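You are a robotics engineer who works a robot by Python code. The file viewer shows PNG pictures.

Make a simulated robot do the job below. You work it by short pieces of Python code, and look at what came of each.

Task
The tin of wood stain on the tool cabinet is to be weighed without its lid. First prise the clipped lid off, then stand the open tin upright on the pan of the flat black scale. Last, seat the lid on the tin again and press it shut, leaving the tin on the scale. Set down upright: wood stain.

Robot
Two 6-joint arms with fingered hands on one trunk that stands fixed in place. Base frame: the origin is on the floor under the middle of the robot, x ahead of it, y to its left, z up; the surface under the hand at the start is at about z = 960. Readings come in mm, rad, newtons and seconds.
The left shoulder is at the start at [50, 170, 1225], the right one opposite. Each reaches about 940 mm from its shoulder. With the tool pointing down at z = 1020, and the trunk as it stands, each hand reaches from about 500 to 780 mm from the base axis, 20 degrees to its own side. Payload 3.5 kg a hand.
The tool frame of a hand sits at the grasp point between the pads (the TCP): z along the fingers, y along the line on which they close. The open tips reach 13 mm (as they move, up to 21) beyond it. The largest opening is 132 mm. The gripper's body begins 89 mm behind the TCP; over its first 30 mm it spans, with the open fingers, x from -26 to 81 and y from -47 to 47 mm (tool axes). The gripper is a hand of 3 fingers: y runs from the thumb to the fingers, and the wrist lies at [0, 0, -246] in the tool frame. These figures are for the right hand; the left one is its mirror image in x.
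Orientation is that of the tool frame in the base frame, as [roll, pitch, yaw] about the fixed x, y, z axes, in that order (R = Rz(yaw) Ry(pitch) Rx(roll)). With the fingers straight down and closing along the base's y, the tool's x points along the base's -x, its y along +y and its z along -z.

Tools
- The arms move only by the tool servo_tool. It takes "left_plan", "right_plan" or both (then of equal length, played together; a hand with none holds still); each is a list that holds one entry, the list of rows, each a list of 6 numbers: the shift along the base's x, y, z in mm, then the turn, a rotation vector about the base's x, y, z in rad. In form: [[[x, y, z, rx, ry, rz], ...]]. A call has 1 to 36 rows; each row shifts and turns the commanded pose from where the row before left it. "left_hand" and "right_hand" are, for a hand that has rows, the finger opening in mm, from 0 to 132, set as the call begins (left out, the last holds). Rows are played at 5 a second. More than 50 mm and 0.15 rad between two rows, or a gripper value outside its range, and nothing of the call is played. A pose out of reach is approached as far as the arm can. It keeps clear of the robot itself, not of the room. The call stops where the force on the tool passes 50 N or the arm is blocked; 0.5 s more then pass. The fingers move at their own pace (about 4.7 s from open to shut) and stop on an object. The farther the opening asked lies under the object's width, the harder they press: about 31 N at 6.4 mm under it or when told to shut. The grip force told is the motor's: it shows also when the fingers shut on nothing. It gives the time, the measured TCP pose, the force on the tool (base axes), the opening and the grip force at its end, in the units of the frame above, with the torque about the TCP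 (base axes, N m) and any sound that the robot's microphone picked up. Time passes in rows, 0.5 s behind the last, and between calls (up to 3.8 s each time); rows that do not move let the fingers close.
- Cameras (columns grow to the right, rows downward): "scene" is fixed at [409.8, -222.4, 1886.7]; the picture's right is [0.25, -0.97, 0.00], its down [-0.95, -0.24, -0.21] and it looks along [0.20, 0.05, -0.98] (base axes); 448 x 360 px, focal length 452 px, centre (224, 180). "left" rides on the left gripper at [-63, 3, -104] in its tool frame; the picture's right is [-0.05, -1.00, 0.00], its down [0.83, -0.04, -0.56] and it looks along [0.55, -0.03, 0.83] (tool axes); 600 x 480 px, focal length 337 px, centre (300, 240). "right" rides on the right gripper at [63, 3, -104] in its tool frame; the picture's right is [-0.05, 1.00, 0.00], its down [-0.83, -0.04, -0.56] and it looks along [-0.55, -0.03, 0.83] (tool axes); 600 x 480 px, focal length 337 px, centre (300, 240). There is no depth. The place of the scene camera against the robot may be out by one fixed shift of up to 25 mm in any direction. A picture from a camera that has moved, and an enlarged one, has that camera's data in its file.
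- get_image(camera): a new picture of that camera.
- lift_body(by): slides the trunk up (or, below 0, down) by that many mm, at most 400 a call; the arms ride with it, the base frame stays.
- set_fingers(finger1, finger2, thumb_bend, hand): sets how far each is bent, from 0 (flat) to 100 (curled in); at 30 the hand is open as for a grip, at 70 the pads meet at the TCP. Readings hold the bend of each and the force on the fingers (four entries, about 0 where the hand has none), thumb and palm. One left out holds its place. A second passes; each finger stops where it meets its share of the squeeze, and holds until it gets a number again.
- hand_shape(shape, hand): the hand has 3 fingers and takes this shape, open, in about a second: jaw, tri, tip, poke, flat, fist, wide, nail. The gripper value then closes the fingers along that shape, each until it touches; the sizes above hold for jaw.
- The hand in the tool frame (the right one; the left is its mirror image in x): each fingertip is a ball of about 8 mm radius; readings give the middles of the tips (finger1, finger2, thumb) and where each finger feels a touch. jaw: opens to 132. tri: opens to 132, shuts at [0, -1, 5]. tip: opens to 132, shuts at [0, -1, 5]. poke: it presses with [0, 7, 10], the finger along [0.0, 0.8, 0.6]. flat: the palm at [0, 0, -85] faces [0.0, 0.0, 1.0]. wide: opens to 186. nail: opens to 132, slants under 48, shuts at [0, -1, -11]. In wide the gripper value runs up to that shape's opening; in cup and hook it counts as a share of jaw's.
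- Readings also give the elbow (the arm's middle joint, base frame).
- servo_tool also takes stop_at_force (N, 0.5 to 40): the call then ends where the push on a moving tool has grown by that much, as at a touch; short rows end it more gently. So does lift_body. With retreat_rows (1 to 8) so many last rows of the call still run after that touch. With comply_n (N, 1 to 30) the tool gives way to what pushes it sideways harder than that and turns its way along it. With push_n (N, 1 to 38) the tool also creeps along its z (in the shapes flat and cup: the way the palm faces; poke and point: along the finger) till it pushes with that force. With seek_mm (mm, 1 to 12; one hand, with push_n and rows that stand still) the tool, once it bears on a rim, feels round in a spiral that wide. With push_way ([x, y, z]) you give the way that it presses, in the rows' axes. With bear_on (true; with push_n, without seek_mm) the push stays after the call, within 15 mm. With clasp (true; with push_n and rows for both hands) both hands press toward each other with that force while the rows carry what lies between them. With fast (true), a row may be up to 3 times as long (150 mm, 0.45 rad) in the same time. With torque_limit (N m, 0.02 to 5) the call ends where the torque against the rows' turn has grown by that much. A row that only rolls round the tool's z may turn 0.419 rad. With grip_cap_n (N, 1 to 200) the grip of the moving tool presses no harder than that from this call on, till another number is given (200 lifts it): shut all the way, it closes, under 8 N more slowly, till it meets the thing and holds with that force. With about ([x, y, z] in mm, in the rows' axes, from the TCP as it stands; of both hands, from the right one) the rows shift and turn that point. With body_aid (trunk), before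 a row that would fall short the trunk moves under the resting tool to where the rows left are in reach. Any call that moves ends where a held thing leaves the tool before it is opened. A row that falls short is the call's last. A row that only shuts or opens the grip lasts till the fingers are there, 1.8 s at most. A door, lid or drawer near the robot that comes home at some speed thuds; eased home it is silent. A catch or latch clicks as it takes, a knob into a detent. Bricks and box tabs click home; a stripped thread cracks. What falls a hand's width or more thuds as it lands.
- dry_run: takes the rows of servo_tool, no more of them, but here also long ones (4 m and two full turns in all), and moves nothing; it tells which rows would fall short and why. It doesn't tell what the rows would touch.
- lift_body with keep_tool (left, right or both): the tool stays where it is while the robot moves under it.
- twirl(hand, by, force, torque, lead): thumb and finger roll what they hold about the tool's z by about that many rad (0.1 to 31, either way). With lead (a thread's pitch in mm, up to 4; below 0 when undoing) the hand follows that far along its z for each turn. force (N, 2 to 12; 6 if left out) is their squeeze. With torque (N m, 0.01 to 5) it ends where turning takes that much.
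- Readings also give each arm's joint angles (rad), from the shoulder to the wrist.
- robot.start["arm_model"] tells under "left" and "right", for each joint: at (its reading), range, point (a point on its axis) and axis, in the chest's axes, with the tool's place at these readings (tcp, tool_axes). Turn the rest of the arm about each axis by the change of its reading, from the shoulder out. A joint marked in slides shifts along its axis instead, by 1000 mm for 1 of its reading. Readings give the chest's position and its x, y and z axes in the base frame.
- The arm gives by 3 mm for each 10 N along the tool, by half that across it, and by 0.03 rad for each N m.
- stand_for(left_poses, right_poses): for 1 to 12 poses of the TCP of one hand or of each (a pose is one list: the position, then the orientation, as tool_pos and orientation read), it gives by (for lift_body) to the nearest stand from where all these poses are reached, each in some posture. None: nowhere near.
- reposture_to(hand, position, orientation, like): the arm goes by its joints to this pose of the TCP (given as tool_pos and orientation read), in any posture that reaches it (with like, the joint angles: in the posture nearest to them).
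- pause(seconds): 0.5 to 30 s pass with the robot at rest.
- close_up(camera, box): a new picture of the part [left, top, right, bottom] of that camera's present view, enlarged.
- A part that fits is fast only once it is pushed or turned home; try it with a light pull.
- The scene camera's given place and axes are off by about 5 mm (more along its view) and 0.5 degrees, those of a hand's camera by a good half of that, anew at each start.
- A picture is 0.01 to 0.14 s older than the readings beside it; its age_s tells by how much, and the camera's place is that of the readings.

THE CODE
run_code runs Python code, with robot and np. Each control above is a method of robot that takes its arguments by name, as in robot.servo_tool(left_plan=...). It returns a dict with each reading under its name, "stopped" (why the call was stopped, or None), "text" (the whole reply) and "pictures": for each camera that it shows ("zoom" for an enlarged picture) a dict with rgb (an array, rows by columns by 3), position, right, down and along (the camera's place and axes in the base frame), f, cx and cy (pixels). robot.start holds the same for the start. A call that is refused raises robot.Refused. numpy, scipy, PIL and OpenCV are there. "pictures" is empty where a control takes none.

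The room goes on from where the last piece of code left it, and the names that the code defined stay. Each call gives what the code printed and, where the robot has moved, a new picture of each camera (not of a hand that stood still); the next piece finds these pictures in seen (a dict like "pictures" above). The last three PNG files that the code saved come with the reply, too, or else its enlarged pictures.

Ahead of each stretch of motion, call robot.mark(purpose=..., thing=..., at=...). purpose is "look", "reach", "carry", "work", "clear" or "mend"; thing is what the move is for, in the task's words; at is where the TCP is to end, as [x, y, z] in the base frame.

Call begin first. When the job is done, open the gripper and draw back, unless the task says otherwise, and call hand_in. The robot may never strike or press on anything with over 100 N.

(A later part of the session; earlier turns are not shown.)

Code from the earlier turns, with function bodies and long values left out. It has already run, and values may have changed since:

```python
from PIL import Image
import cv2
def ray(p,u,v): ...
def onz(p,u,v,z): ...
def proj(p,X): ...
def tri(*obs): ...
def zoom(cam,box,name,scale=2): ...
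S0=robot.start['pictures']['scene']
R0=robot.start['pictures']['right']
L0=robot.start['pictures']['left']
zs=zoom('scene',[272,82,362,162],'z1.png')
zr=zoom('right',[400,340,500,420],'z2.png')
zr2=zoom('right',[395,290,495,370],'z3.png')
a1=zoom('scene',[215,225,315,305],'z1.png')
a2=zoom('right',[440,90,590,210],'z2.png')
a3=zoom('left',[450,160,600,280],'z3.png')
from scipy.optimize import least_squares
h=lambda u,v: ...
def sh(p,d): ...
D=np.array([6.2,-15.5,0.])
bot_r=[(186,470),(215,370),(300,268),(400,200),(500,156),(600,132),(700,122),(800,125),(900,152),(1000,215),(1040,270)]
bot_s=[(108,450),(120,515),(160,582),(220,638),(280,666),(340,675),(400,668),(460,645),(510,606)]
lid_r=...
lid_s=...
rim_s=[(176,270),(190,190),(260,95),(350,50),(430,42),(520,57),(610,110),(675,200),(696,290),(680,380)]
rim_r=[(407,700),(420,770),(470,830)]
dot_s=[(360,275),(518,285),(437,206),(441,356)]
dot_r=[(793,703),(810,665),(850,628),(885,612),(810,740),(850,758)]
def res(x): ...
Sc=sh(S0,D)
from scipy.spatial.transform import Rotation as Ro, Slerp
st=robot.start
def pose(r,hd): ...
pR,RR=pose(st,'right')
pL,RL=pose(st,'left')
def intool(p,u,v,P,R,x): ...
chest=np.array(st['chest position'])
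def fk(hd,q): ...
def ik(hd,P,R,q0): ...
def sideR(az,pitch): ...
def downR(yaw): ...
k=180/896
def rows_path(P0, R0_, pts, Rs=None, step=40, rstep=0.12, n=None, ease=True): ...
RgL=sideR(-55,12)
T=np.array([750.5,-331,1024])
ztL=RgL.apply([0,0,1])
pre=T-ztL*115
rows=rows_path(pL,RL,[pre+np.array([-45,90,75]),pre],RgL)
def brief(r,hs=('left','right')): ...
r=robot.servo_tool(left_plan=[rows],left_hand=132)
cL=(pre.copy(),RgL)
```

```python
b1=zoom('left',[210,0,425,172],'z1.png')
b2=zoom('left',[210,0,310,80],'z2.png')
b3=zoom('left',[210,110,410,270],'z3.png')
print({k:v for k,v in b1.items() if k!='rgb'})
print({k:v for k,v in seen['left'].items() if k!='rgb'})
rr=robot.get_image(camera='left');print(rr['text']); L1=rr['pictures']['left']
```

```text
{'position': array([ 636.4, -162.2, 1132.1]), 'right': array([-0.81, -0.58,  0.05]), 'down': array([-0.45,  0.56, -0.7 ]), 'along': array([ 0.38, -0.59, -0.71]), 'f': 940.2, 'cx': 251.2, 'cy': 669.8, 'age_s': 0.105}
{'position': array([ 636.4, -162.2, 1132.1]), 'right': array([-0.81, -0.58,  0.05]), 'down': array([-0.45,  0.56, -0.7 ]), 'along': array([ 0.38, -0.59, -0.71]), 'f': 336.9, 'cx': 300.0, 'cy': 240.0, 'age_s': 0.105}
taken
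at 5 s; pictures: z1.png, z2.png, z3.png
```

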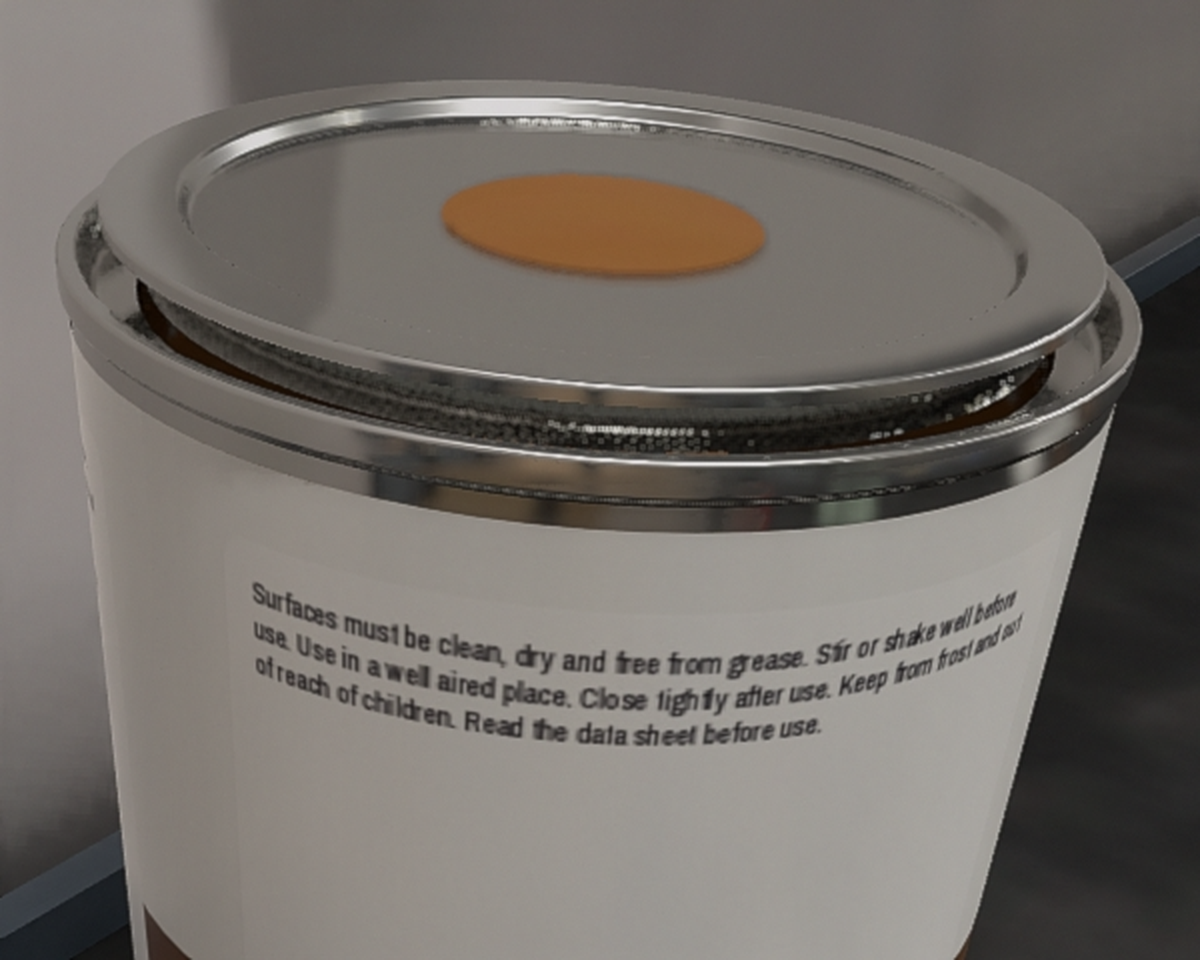

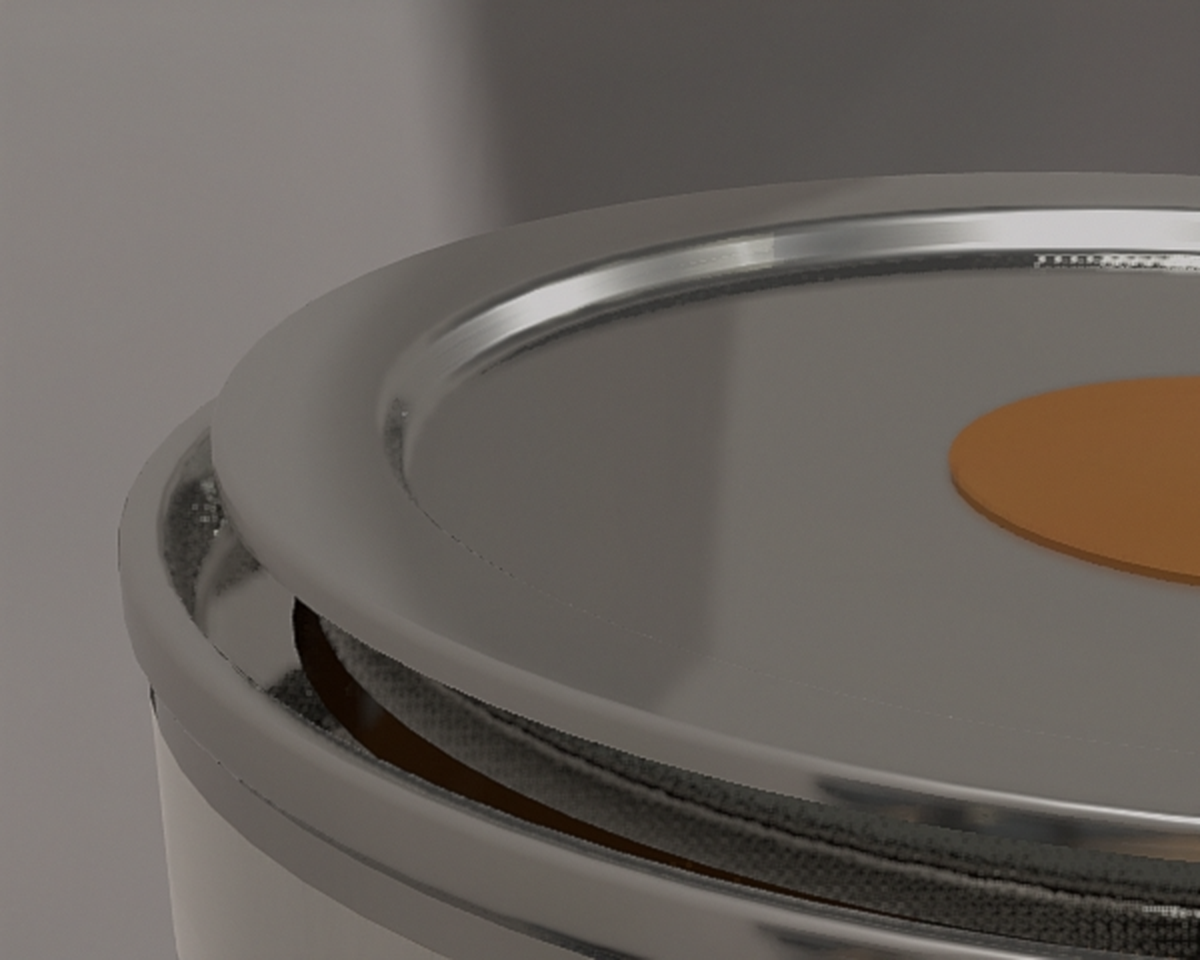

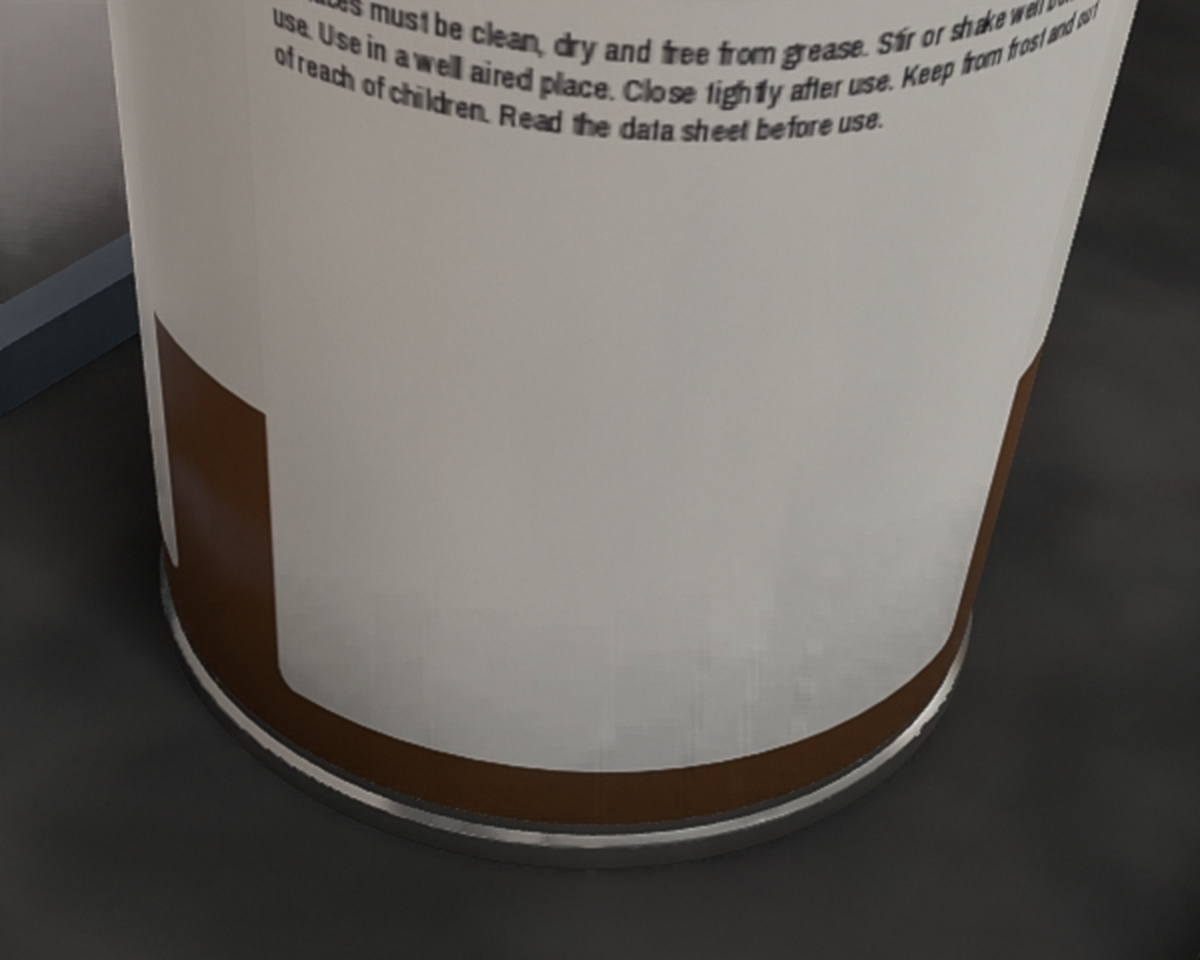

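```python
def camR(p): return Ro.from_matrix(np.c_[p['right'],p['down'],p['along']])
mount={'left':(RL.inv().apply(L0['position']-pL),RL.inv()*camR(L0)),'right':(RR.inv().apply(R0['position']-pR),RR.inv()*camR(R0))}
def toolfrom(p,hd):
    R=camR(p)*mount[hd][1].inv();return p['position']-R.apply(mount[hd][0]),R
P,R=toolfrom(L1,'left');print(P,(R*RgL.inv()).as_rotvec()*1000,pose(r,'left')[0],(pose(r,'left')[1]*RgL.inv()).as_rotvec()*1000)
lid_l=[(99,210),(140,143),(230,106),(350,85),(480,79),(650,90),(800,114),(950,155),(1060,210),(1107,270),(1060,330),(950,362),(800,384),(650,387),(500,375),(350,346),(200,292)]
rim_l=[(55,255),(75,208),(1142,330),(1125,285),(700,464),(500,448),(900,455),(1050,420)]
bot_l=[(161,590),(190,668),(260,742),(380,808),(500,835),(600,839),(700,830),(800,800),(900,742),(960,668)]
dot_l=[(442,215),(767,238),(580,173),(630,275)]
print('dot',tri((b1,*h(604,223)),(sh(zs,D),*h(439,281))))
def res(x,show=False):
    cx,cy,rb,zb,rl,zl,rd,zd,rr_,zr_=x[:10];dS=x[10:13];dR=x[13:16]
    o=[]
    for pts,p,z,r_ in [(bot_r,sh(zr2,dR),zb,rb),(bot_s,sh(zs,D+dS),zb,rb),(lid_r,sh(zr,dR),zl,rl),(lid_s,sh(zs,D+dS),zl,rl),(dot_s,sh(zs,D+dS),zd,rd),(dot_r,sh(zr,dR),zd,rd),(rim_s,sh(zs,D+dS),zr_,rr_),(rim_r,sh(zr,dR),zr_,rr_),(lid_l,b1,zl,rl),(rim_l,b1,zr_,rr_),(bot_l,b3,zb,rb),(dot_l,b1,zd,rd)]:
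        a=np.linspace(0,2*np.pi,3000);C=proj(p,np.c_[cx+r_*np.cos(a),cy+r_*np.sin(a),a*0+z]);dist=np.linalg.norm(np.array([cx,cy,z])-p['position'])
        for u,v in pts:
            dd=C-[u/2,v/2];i=min(np.argmin((dd**2).sum(1)),2998);t=C[i+1]-C[i];t/=np.linalg.norm(t)
            o.append((dd[i,0]*t[1]-dd[i,1]*t[0])*dist/p['f'])
    return np.r_[o,dS/[10,10,20],dR/6]
f=least_squares(res,[750,-331,54.5,960,50.5,1077,16.8,1075,54.8,1072,0,0,0,0,0,0],diff_step=None);print(f.x,np.abs(f.fun).max(),f.fun.std())
```

```text
[ 684.67 -236.38 1049.23] [-3.92  3.47  1.6 ] [ 683.2 -236.7 1048.5] [-0.5   1.33  0.89]
dot (array([ 745.83, -332.01, 1079.4 ]), [np.float64(2.3815509336494656), np.float64(2.3815509336494833)])
[ 749.81 -342.21   54.02  959.93   49.59 1077.24   16.25 1076.16   54.3
 1072.89    4.68  -12.31  -11.21    6.05   -7.31   -4.24] 1.2933139453961966 0.406561344575114
at 5 s; pictures: none, as the robot has not moved
```

```python
from scipy.ndimage import map_coordinates, gaussian_filter
def edge(p,A,B,w=6,sign=1,n=25,ch=None):
    g=p['rgb'].astype(float);g=gaussian_filter(g.mean(2) if ch is None else g@np.array(ch),0.8)
    A=np.array(A,float);B=np.array(B,float);t=(B-A)/np.linalg.norm(B-A);nn=np.array([-t[1],t[0]]);out=[];offs=[]
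    for s in np.linspace(0,1,n):
        c=A+(B-A)*s;o=np.arange(-w,w,0.1)
        v=sum(map_coordinates(g,[(c[1]+o*nn[1]+k*t[1]),(c[0]+o*nn[0]+k*t[0])],order=3,mode='nearest') for k in (-2,-1,0,1,2))
        i=np.argmax(sign*np.gradient(v));out.append(c+o[i]*nn);offs.append(o[i])
    return np.array(out),np.array(offs)
e1,o=edge(R0,(5,98),(595,62),w=7,sign=-1);print(o)
e2,o=edge(R0,(5,46),(565,9),w=7,sign=1);print(o)
e3,o=edge(L0,(150,5),(196,300),w=7,sign=-1,ch=[1,0,-1]);print(o)
e3,o=edge(L0,(150,5),(196,300),w=7,sign=1,ch=[1,0,-1]);print(o)
Image.fromarray(L1['rgb']).crop((210,0,425,172)).resize((1200,960),Image.BICUBIC).save('z1.png')
Image.fromarray(L0['rgb']).resize((1200,960),Image.BICUBIC).save('z2.png')
b4=zoom('scene',[175,70,355,214],'z3.png',3)
```

```text
[-0.3 -0.2 -0.3 -0.2 -0.3 -0.2 -0.3 -0.2 -0.3 -0.2 -0.3 -0.1 -0.4 -0.2
 -4.5 -0.9 -0.7 -0.6 -0.5 -0.4 -0.4 -0.2 -0.4 -0.2 -0.3]
[ 0.3  0.4 -2.2 -2.4 -4.1 -5.2  1.2  1.2 -7.  -7.  -7.   1.6  1.8  1.7
  1.3  1.5  1.4  1.6  1.6  1.6  1.7  1.7  1.7  1.5  1.2]
[-3.8 -4.9 -3.6 -4.2 -4.3 -2.9 -2.7 -3.6 -4.6 -3.6 -2.7 -6.2 -6.3 -2.6
  6.9  6.9 -7.  -3.5  6.3 -6.3  6.5  6.7  6.6  6.1  6. ]
[4.3 4.2 4.1 4.  3.9 3.8 3.7 3.7 3.5 3.4 3.2 3.2 3.2 3.  3.  2.8 2.8 2.6
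 2.5 2.5 2.2 2.  2.  1.8 1.9]
at 5 s; pictures: z1.png, z2.png, z3.png
```

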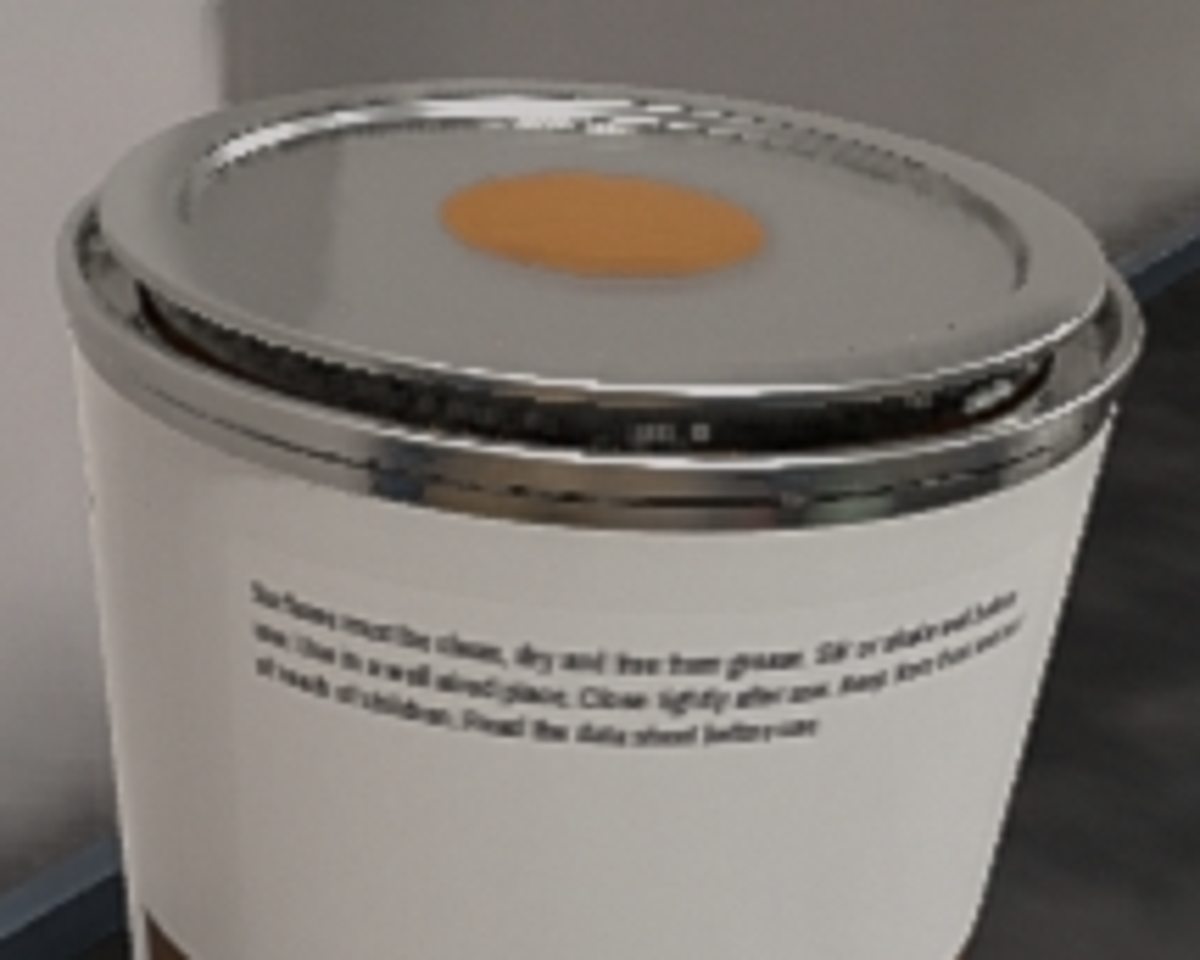

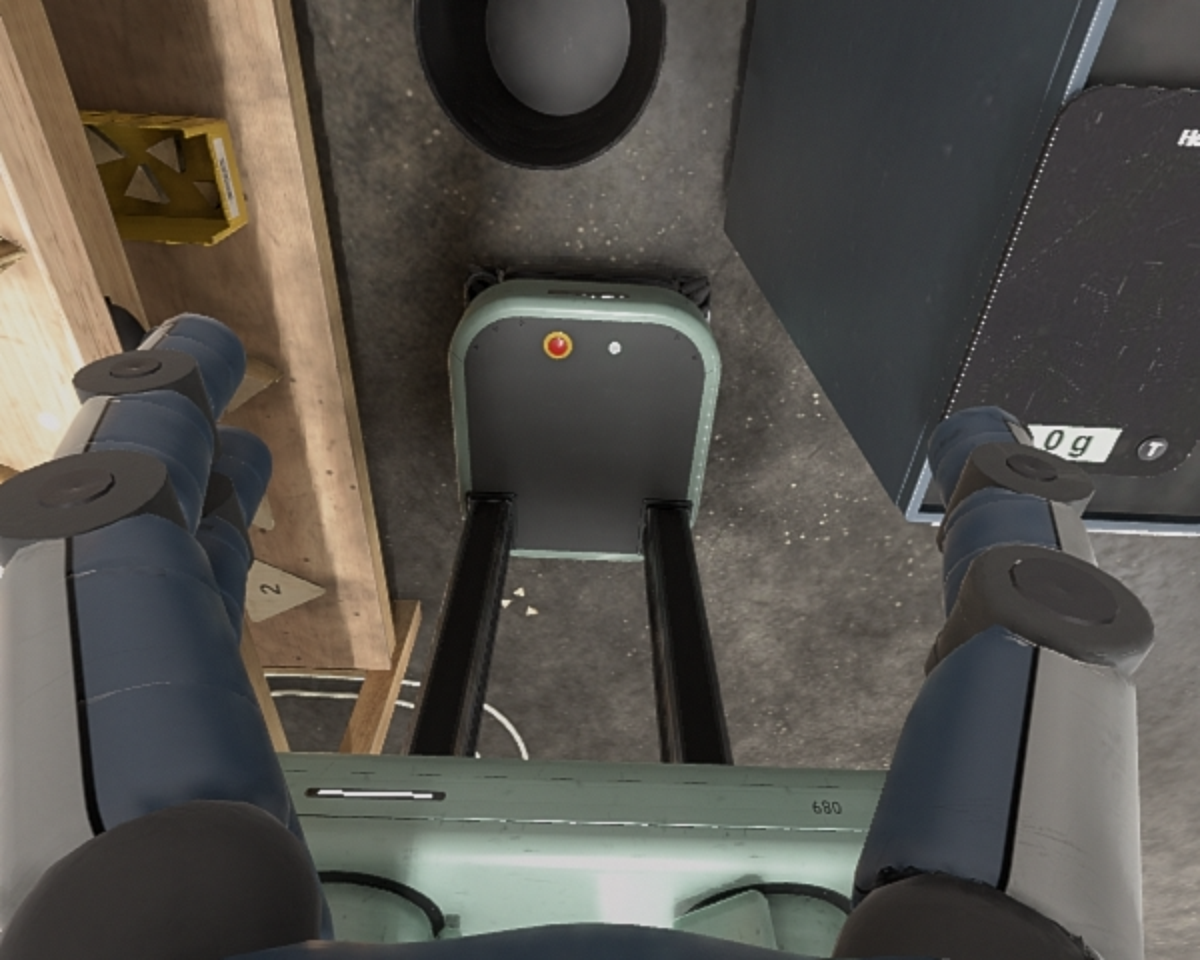

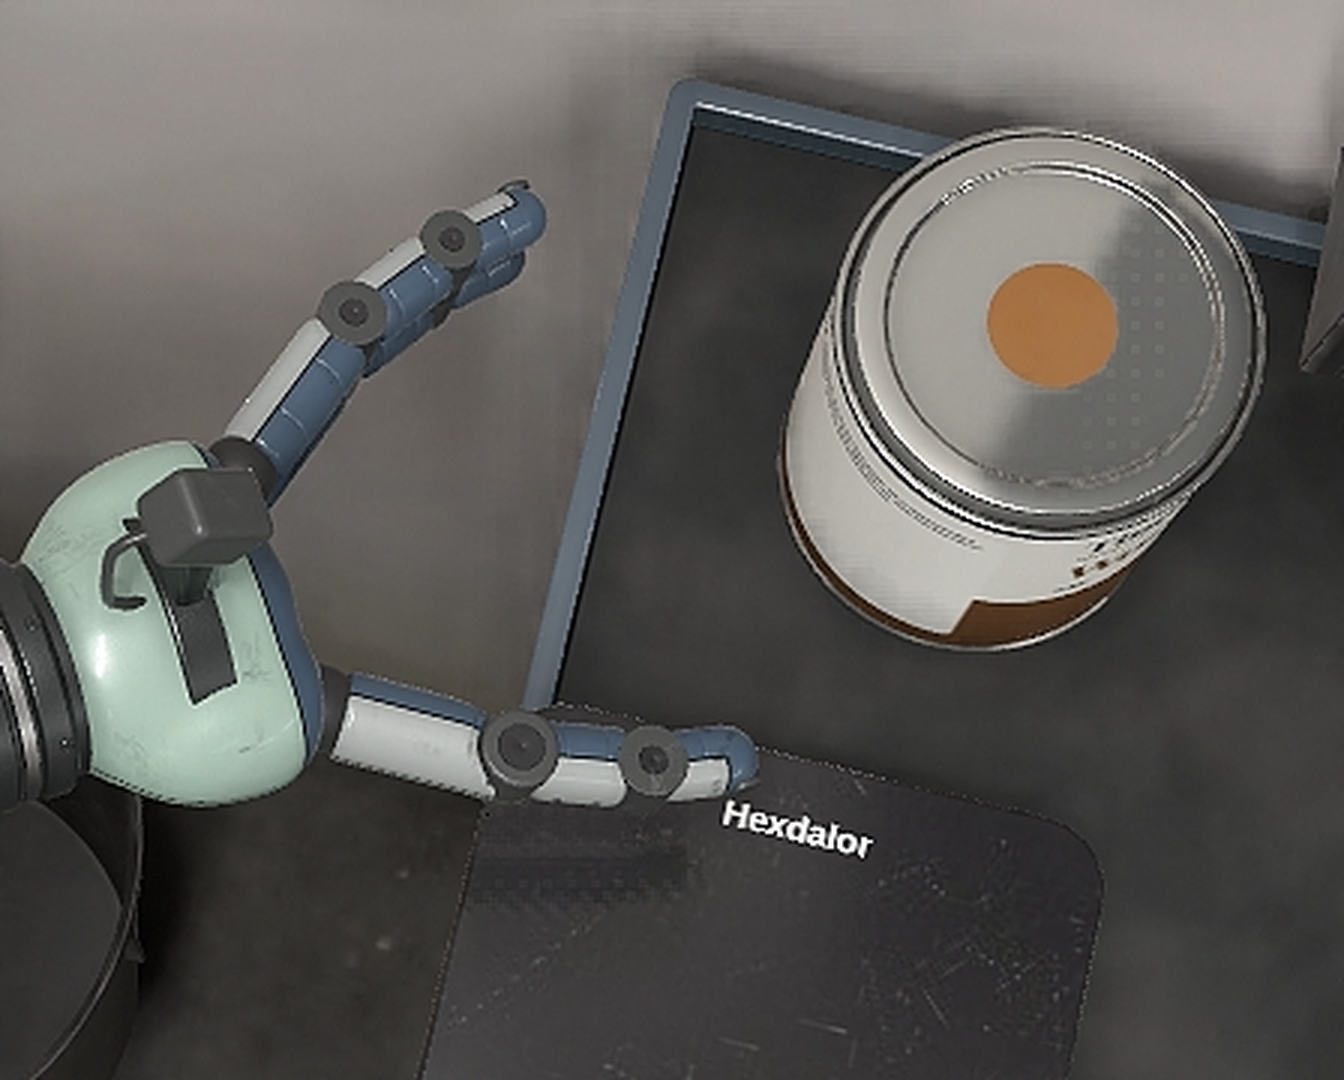

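```python
P1L,R1L=toolfrom(L1,'left')
tips=np.array(r['left_fingertips'])
for Pp,Rp in [(P1L,R1L),pose(r,'left')]:
  for t,(u,v) in [(tips[0],(519,215)),(tips[2],(728,757))]:
    W=Pp+Rp.apply(t);print(W,W-onz(b4,u/3,v/3,W[2]))
W=pL+RL.apply(tips[2]);print('start thumb',W-onz(S0,728*k,668*k,W[2]))
print('fk',fk('left',r['left_joint angles'])[0])
print('tips in left cam',proj(L1,P1L+R1L.apply(tips)))
print('tips in right cam',proj(R0,pR+RR.apply(st['right_fingertips'])))
c1=zoom('left',[400,190,550,310],'z1.png')
c2=zoom('left',[20,145,170,265],'z2.png')
c3=zoom('left',[475,80,600,180],'z3.png')
```

```text
[ 750.57 -199.28 1059.32] [  5.51 -22.34   0.  ]
[ 625.46 -283.62 1048.23] [  4.99 -20.36   0.  ]
[ 749.11 -199.68 1058.86] [  3.85 -22.76   0.  ]
[ 623.96 -283.89 1047.21] [  3.23 -20.58   0.  ]
start thumb [ 11.11 -20.21   0.  ]
fk [ 684.41 -234.26 1050.91]
tips in left cam [[ 84.22 178.91]
 [106.6  235.74]
 [498.79 228.07]]
tips in right cam [[508.35 177.01]
 [491.38 235.47]
 [102.21 227.67]]
at 5 s; pictures: z1.png, z2.png, z3.png
```

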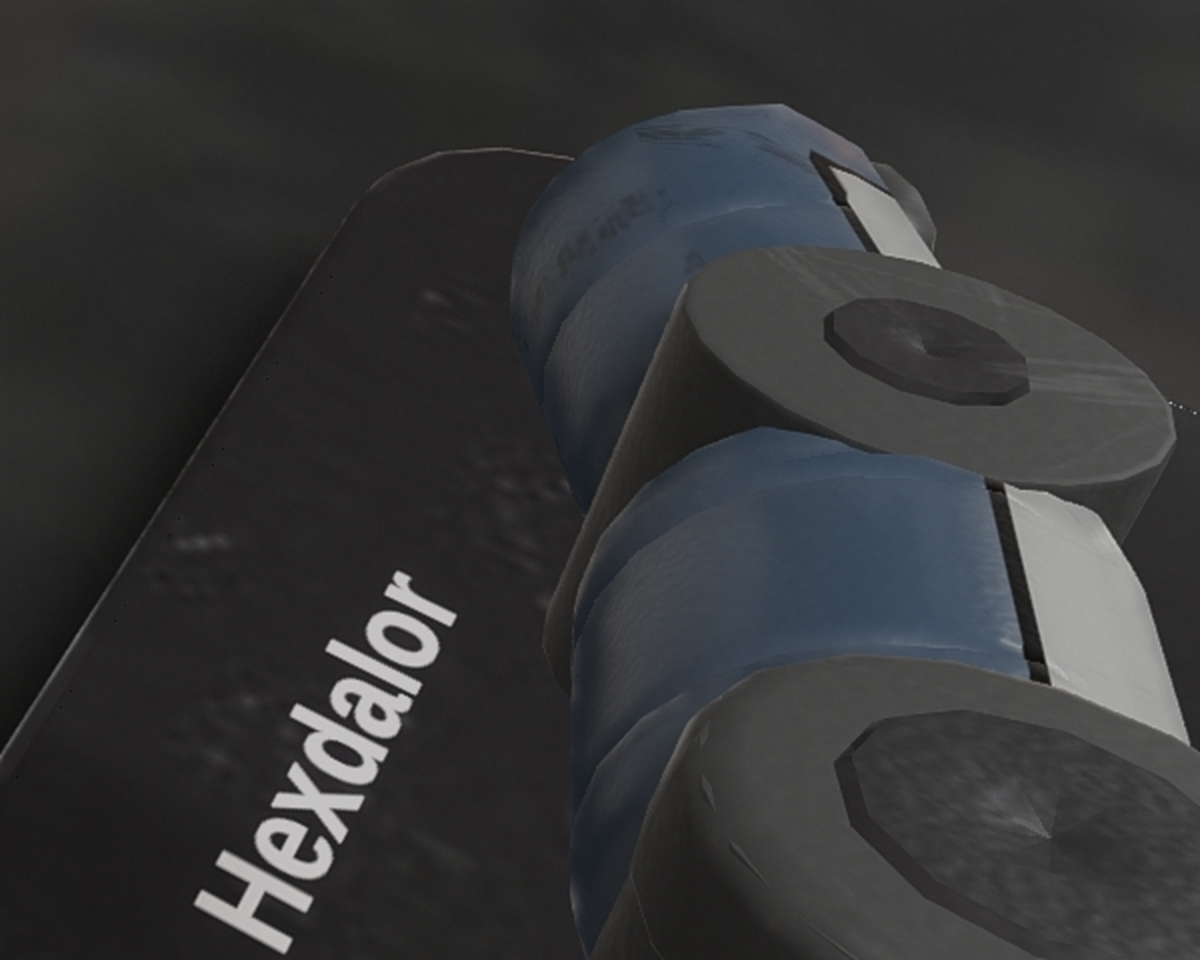

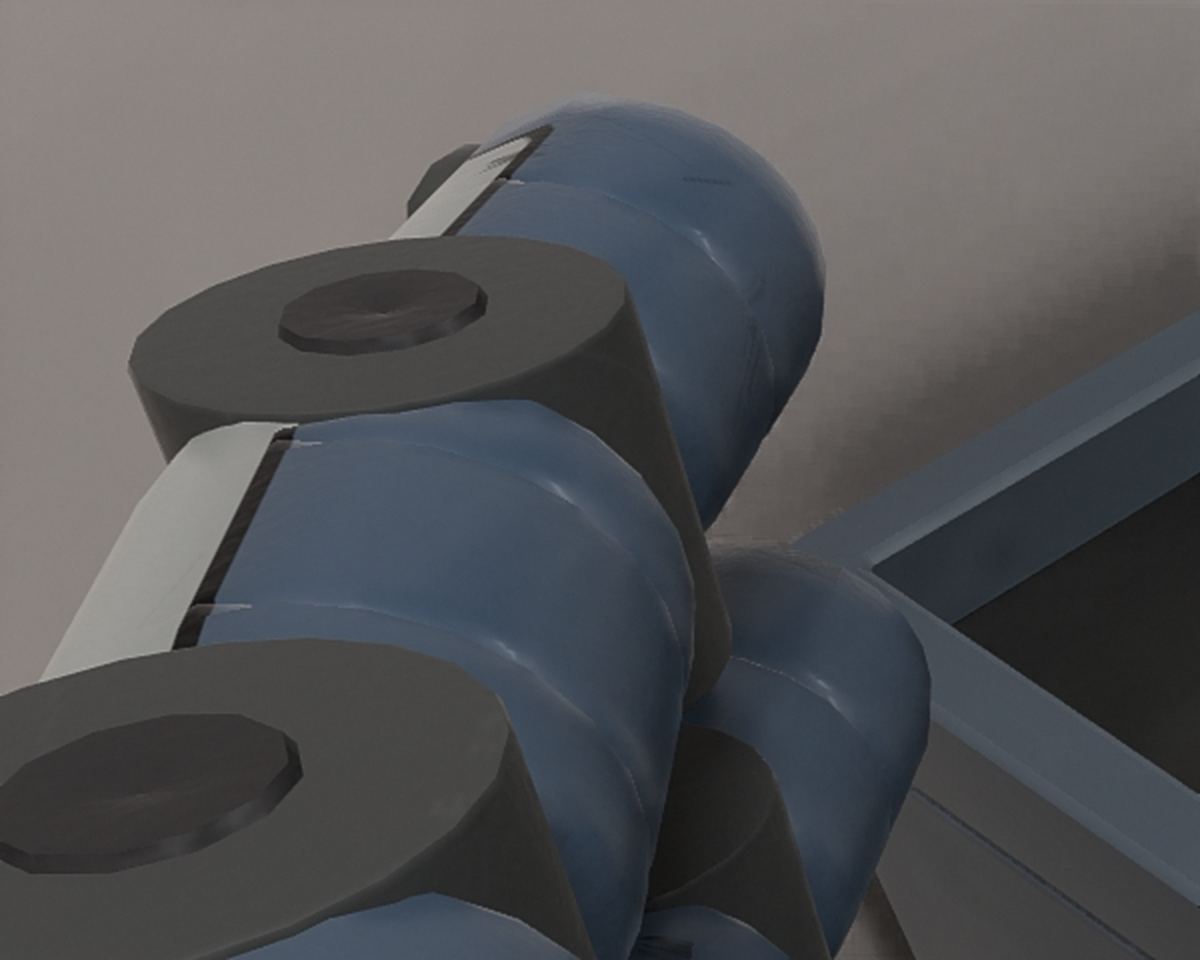

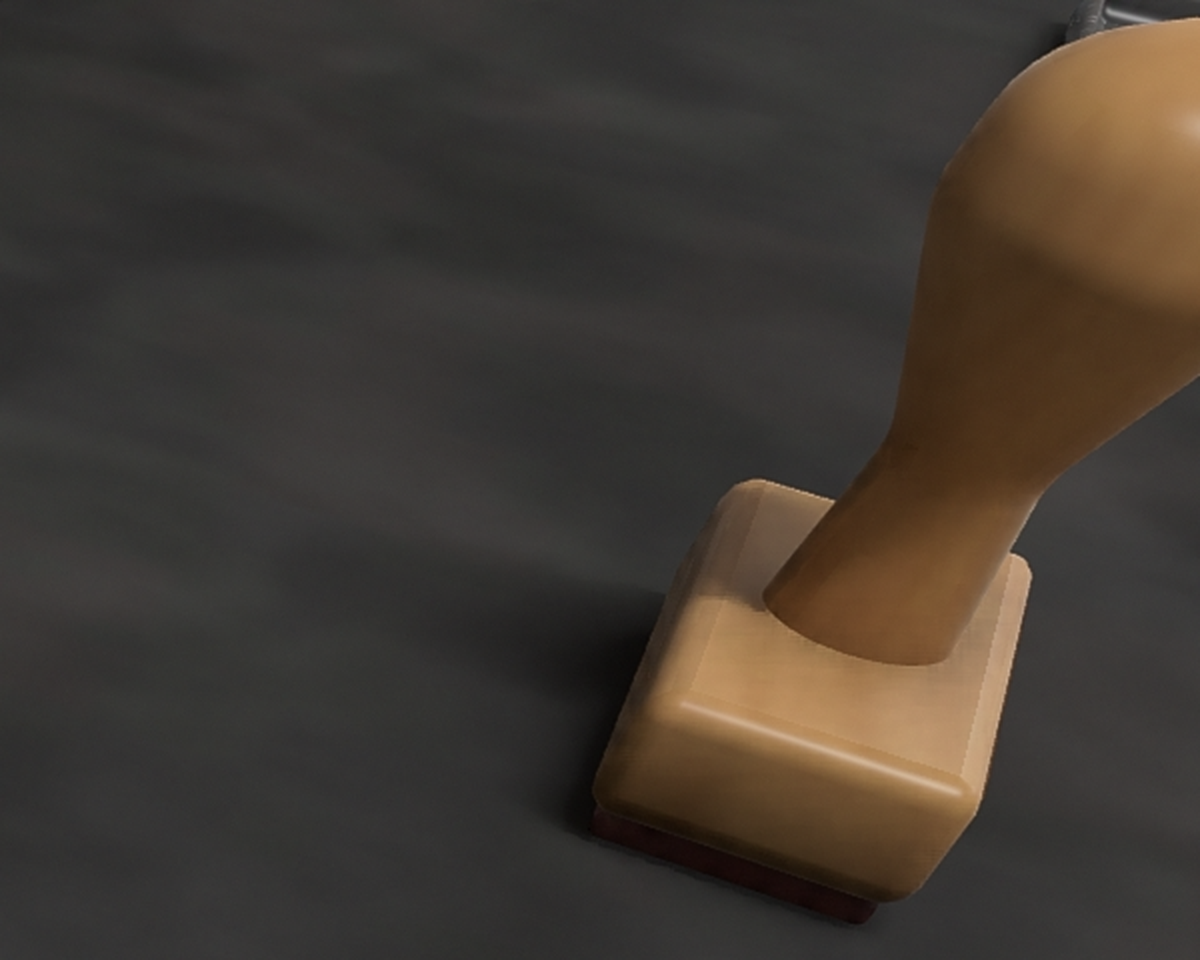

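```python
def cor(p,c):
    q=dict(p);R=camR(p);q['position']=np.array(p['position'])+R.apply(c[:3]);M=(R*Ro.from_rotvec(np.array(c[3:6])/1000)).as_matrix()
    q['right'],q['down'],q['along']=M.T;return q
def ptres(p,X,u,v):
    return (proj(p,X)[0]-[u,v])*np.linalg.norm(X-p['position'])/p['f']*0.85
AA=np.linspace(0,2*np.pi,2000)
def circres(p,pts,C0,r_,sc=2,Rm=None):
    X=np.c_[r_*np.cos(AA),r_*np.sin(AA),AA*0]
    if Rm is not None:X=Rm.apply(X)
    X=X+C0
    C=proj(p,X);o=[]
    for u,v in pts:
        dd=C-[u/sc,v/sc];i=min(np.argmin((dd**2).sum(1)),1998);t=C[i+1]-C[i];t/=np.linalg.norm(t)
        o.append((dd[i,0]*t[1]-dd[i,1]*t[0])*((X[i]-p['position'])@p['along'])/p['f'])
    return np.array(o)
tipsR=np.array(st['right_fingertips'])
ties=[[('r',a2,h(458,493)),('l',a3,h(889,437)),('s',a1,h(575,352))],
[('r',a2,h(508,306)),('l',a3,h(818,566)),('s',a1,h(551,462))],
[('r',a2,h(931,468)),('l',a3,h(517,420)),('s',a1,h(306,286))],
[('r',a2,h(1001,278)),('s',a1,h(281,395))],
[('l',c1,h(194,905)),('s',b4,(728/3,799/3))],
[('l',c1,h(457,615)),('s',b4,(862/3,858/3))]]
def res(x):
    cs={'s':x[0:6],'l':x[6:12],'r':x[12:18]};cx,cy,rb,zb,rl,zl,rd,zd,rr_,zr_,zp=x[18:29]
    o=[]
    for pts,c,p,z,r_ in [(bot_r,'r',zr2,zb,rb),(bot_s,'s',zs,zb,rb),(lid_r,'r',zr,zl,rl),(lid_s,'s',zs,zl,rl),(dot_s,'s',zs,zd,rd),(dot_r,'r',zr,zd,rd),(rim_s,'s',zs,zr_,rr_),(rim_r,'r',zr,zr_,rr_),(lid_l,'l',b1,zl,rl),(rim_l,'l',b1,zr_,rr_),(bot_l,'l',b3,zb,rb),(dot_l,'l',b1,zd,rd)]:
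        o+=list(circres(cor(p,cs[c]),pts,np.array([cx,cy,z]),r_)/0.6)
    for i,t in enumerate(ties):
        X=np.r_[x[29+2*i:31+2*i],zp]
        for c,p,(u,v) in t:o+=list(ptres(cor(p,cs[c]),X,u,v)/1.2)
    WL=P1L+R1L.apply(tips);WR=pR+RR.apply(tipsR)
    for X,c,p,uv,s in [(WL[0],'l',L1,(98.7,179.4),.7),(WL[1],'l',L1,(115,232.5),.7),(WL[2],'l',L1,(488.7,226),.7),(WR[0],'r',R0,(510,173),.7),(WR[1],'r',R0,(491,230),.8),(WR[2],'r',R0,(104,224),.8),(WL[0],'s',b4,(519/3,215/3),1),(WL[2],'s',b4,(728/3,757/3),1),(pL+RL.apply(tips[2]),'s',S0,(728*k,668*k),2)]:
        o+=list(ptres(cor(p,cs[c]),X,*uv)/s)
    return np.r_[o,x[:18]/([15,15,18,9,9,9]+[3,3,6,5,5,5]*2)]
x0=np.r_[np.zeros(18),750,-336,54.5,962,50.5,1079,16.8,1077,54.8,1074,976,[464,-338,440,-338,464,-278,440,-278,635,-285,625,-330]]
f=least_squares(res,x0,x_scale=1);print(f.x[:6],f.x[6:12],f.x[12:18]);print(f.x[18:29]);print(f.x[29:]);print(f.fun.std(),f.fun[-66:])
CS={'scene':f.x[:6],'left':f.x[6:12],'right':f.x[12:18]}
print(np.sqrt(np.diag(np.linalg.inv(f.jac.T@f.jac)))[:29])
Sc=cor(S0,CS['scene'])
for n,(u,v) in dict(sc1=(735,490),sc2=(973,540),sc3=(912,866),sc4=(660,800)).items():print(n,onz(Sc,u/3,v/3,f.x[28]))
```

```text
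[17.18 -7.04  8.62 -5.74  6.05 10.42] [-0.19  1.52 -7.75  0.6   1.05 -0.53] [-0.16  1.49  0.14  0.3  -2.03  3.56]
[ 746.15 -336.64   54.1   964.74   49.53 1081.91   16.23 1080.86   54.24
 1077.52  979.8 ]
[ 464.88 -341.19  440.73 -341.27  464.81 -280.97  440.56 -281.03  631.86
 -290.17  624.96 -329.16]
0.4941738701577704 [-0.17 -0.03 -0.11  0.19 -0.02 -0.25 -0.03 -0.11 -0.01  0.17  0.05 -0.29
 -0.12 -0.11 -0.14  0.19  0.09 -0.32  0.   -0.19  0.08 -0.24 -0.09 -0.28
 -0.22  0.21  0.07 -0.15 -0.12 -0.03 -0.5  -0.38  1.43 -0.07 -0.73 -0.41
 -0.11 -0.55  0.89  0.47 -0.34  0.25 -0.55  0.14 -0.55  1.07 -0.47 -0.9
  1.15 -0.47  0.48 -0.64  0.67  1.16 -0.06  0.51 -1.29  0.12  0.21 -0.11
 -0.05  0.5   0.02  0.06 -0.41  0.71]
[2.93 3.23 2.07 3.61 3.26 2.89 0.65 0.51 0.59 2.36 2.34 2.38 0.6  0.57
 0.72 1.92 2.04 2.41 0.54 0.55 0.27 0.8  0.18 0.53 0.22 0.58 0.21 0.55
 0.95]
sc1 [ 646.01 -229.67  979.8 ]
sc2 [ 650.77 -394.32  979.8 ]
sc3 [ 430.33 -398.1   979.8 ]
sc4 [ 432.08 -229.96  979.8 ]
at 5 s; pictures: none, as the robot has not moved
```

```python
def go(hd,cur,pts,R1=None,**kw):
    return rows_path(cur[0],cur[1],pts,R1,**kw)
Z=[0.]*6
TG=np.array([746.2,-336.6,1027.])+ztL*4
off=cL[0]-P1L
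rows=rows_path(cL[0],RgL,[TG-ztL*70+off,TG+off],n=8)
robot.mark(purpose='reach',thing='tin of wood stain',at=[float(x) for x in TG])
r=robot.servo_tool(left_plan=[rows]);cL=(TG+off,RgL)
brief(r,['left']);print(TG)
e=RgL.inv().apply(pose(r,'left')[0]-TG);print(e)
if r['stopped'] is None and abs(e[1])<3.5 and abs(e[2])<5:
    r=robot.servo_tool(left_plan=[[Z]],left_hand=90)
    brief(r,['left']);print(r['text'])
```

```text
t 7.3 stopped None
left {'tool_pos': [748.1, -341.0, 1025.9], 'orientation': [-3.135, 1.361, 2.189], 'contact_force': [-0.4, -0.3, 0.2], 'torque': [0.02, 0.0, 0.01], 'opening': 131.9, 'grasp_force': 0.1, 'shape': 'jaw', 'bend': [30.0, 30.0, 30.0], 'finger forces': [0.1, 0.0, 0.1, 0.1, 0.1, 0.0], 'fingertips': [[-11.8, 75.2, 5.2], [11.6, 73.7, 5.1], [0.4, -75.6, 4.8]], 'joint angles': [-0.51, 1.346, 0.0, 0.237, 1.56, -0.44, -0.086]}
{"left joints allow a turn about the tool's z of": [2.967, -2.967], 'trunk travel left (down, up)': [-710.0, 0.0], 'chest position': [0.8, -0.0, 1224.7]}
[ 748.44 -339.81 1026.17]
[ 0.1  -0.97  0.82]
t 8.8 stopped None
left {'tool_pos': [747.8, -340.8, 1026.6], 'orientation': [-3.141, 1.36, 2.187], 'contact_force': [1.8, 0.6, 0.7], 'mean force': [0.73, 0.36, 0.32], 'torque': [0.03, 0.01, 0.09], 'opening': 96.1, 'grasp_force': 30.9, 'shape': 'jaw', 'bend': [41.0, 41.0, 41.0], 'finger forces': [16.6, 17.6, 0.0, 0.1, 32.8, 0.0], 'fingertips': [[-12.3, 54.5, 5.3], [11.9, 55.8, 4.8], [-0.6, -58.1, 5.2]], 'touch': [[-11.3, 50.4, 2.3], [12.3, 52.2, 5.2], [0.0, -52.8, -3.2]], 'joint angles': [-0.51, 1.346, 0.0, 0.237, 1.559, -0.438, -0.086]}
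{"left joints allow a turn about the tool's z of": [2.967, -2.967], 'trunk travel left (down, up)': [-710.0, 0.0], 'chest position': [1.0, 0.1, 1224.7]}
t: 8.8
left_tool_pos: [747.8, -340.8, 1026.6]
left_orientation: [-3.141, 1.36, 2.187]
left_contact_force: [1.8, 0.6, 0.7]
left_mean force: [0.73, 0.36, 0.32]
left_torque: [0.03, 0.01, 0.09]
left_opening: 96.1
left_grasp_force: 30.9
left_shape: jaw
left_bend: [41.0, 41.0, 41.0]
left_finger forces: [16.6, 17.6, 0.0, 0.1, 32.8, 0.0]
left_fingertips: [[-12.3, 54.5, 5.3], [11.9, 55.8, 4.8], [-0.6, -58.1, 5.2]]
left_touch: [[-11.3, 50.4, 2.3], [12.3, 52.2, 5.2], [0.0, -52.8, -3.2]]
left_joint angles: [-0.51, 1.346, 0.0, 0.237, 1.559, -0.438, -0.086]
left_elbow: [524.7, -95.9, 1101.1]
right_tool_pos: [396.2, -542.1, 1217.9]
right_orientation: [-3.138, 0.004, -3.141]
right_contact_force: [0.2, -0.1, 0.9]
right_mean force: [0.17, -0.12, -0.12]
right_torque: [0.01, -0.01, 0.0]
right_opening: 132.0
right_grasp_force: 0.0
right_shape: jaw
right_bend: [30.0, 30.0, 30.0]
right_finger forces: [0.0, 0.0, 0.1, 0.0, 0.1, 0.1]
right_fingertips: [[12.4, 73.8, 5.3], [-11.5, 73.8, 4.6], [0.4, -74.6, 3.8]]
right_joint angles: [0.822, 2.016, 0.0, 0.14, 0.0, -2.011, -2.393]
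right_elbow: [331.3, -472.2, 1425.6]
left joints allow a turn about the tool's z of: [2.967, -2.967]
trunk travel left (down, up): [-710.0, 0.0]
chest position: [1.0, 0.1, 1224.7]
chest axes: [[1.0, 0.0, -0.0002], [0.0, 1.0, 0.0008], [0.0002, -0.0008, 1.0]]
at 9 s; pictures: scene, left
```

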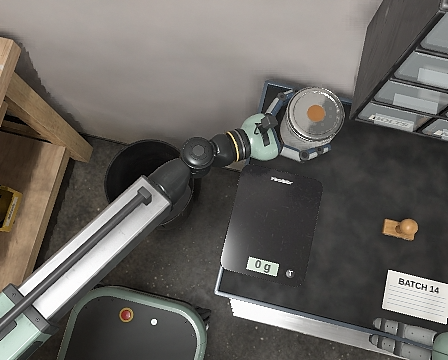

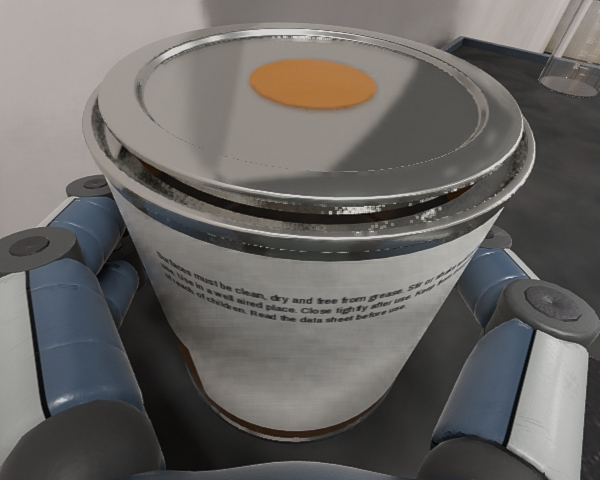

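```python
L2=seen['left'];P2L,R2L=toolfrom(L2,'left');print(P2L)
d1=zoom('scene',[262,80,362,170],'z1.png',3)
def overlay(p,circs,name,sc=2,pts=()):
    im=np.array(Image.fromarray(p['rgb']).resize((p['rgb'].shape[1]*sc,p['rgb'].shape[0]*sc),Image.LANCZOS))
    for c in circs:
        C0,r_,col=c[:3];a=np.linspace(0,2*np.pi,120);X=np.c_[r_*np.cos(a),r_*np.sin(a),a*0]
        if len(c)>3:X=c[3].apply(X)
        for u,v in proj(p,X+C0)*sc:cv2.circle(im,(int(round(u)),int(round(v))),1,col,-1)
    for X in pts:
        u,v=proj(p,X)[0]*sc;cv2.circle(im,(int(u),int(v)),4,(255,255,0),1)
    Image.fromarray(im).save(name)
c=np.array([746.15,-336.64,0])
overlay(cor(L2,CS['left']),[(c+[0,0,1081.9],49.53,(255,0,0)),(c+[0,0,1077.5],54.24,(0,255,0)),(c+[0,0,964.7],54.1,(0,255,255)),(c+[0,0,1080.9],16.23,(0,0,255))],'z2.png',pts=P2L+R2L.apply(r['left_fingertips']))
d2=zoom('left',[60,70,210,190],'z3.png')
```

```text
[ 749.5  -339.17 1025.99]
at 9 s; pictures: z1.png, z2.png, z3.png
```

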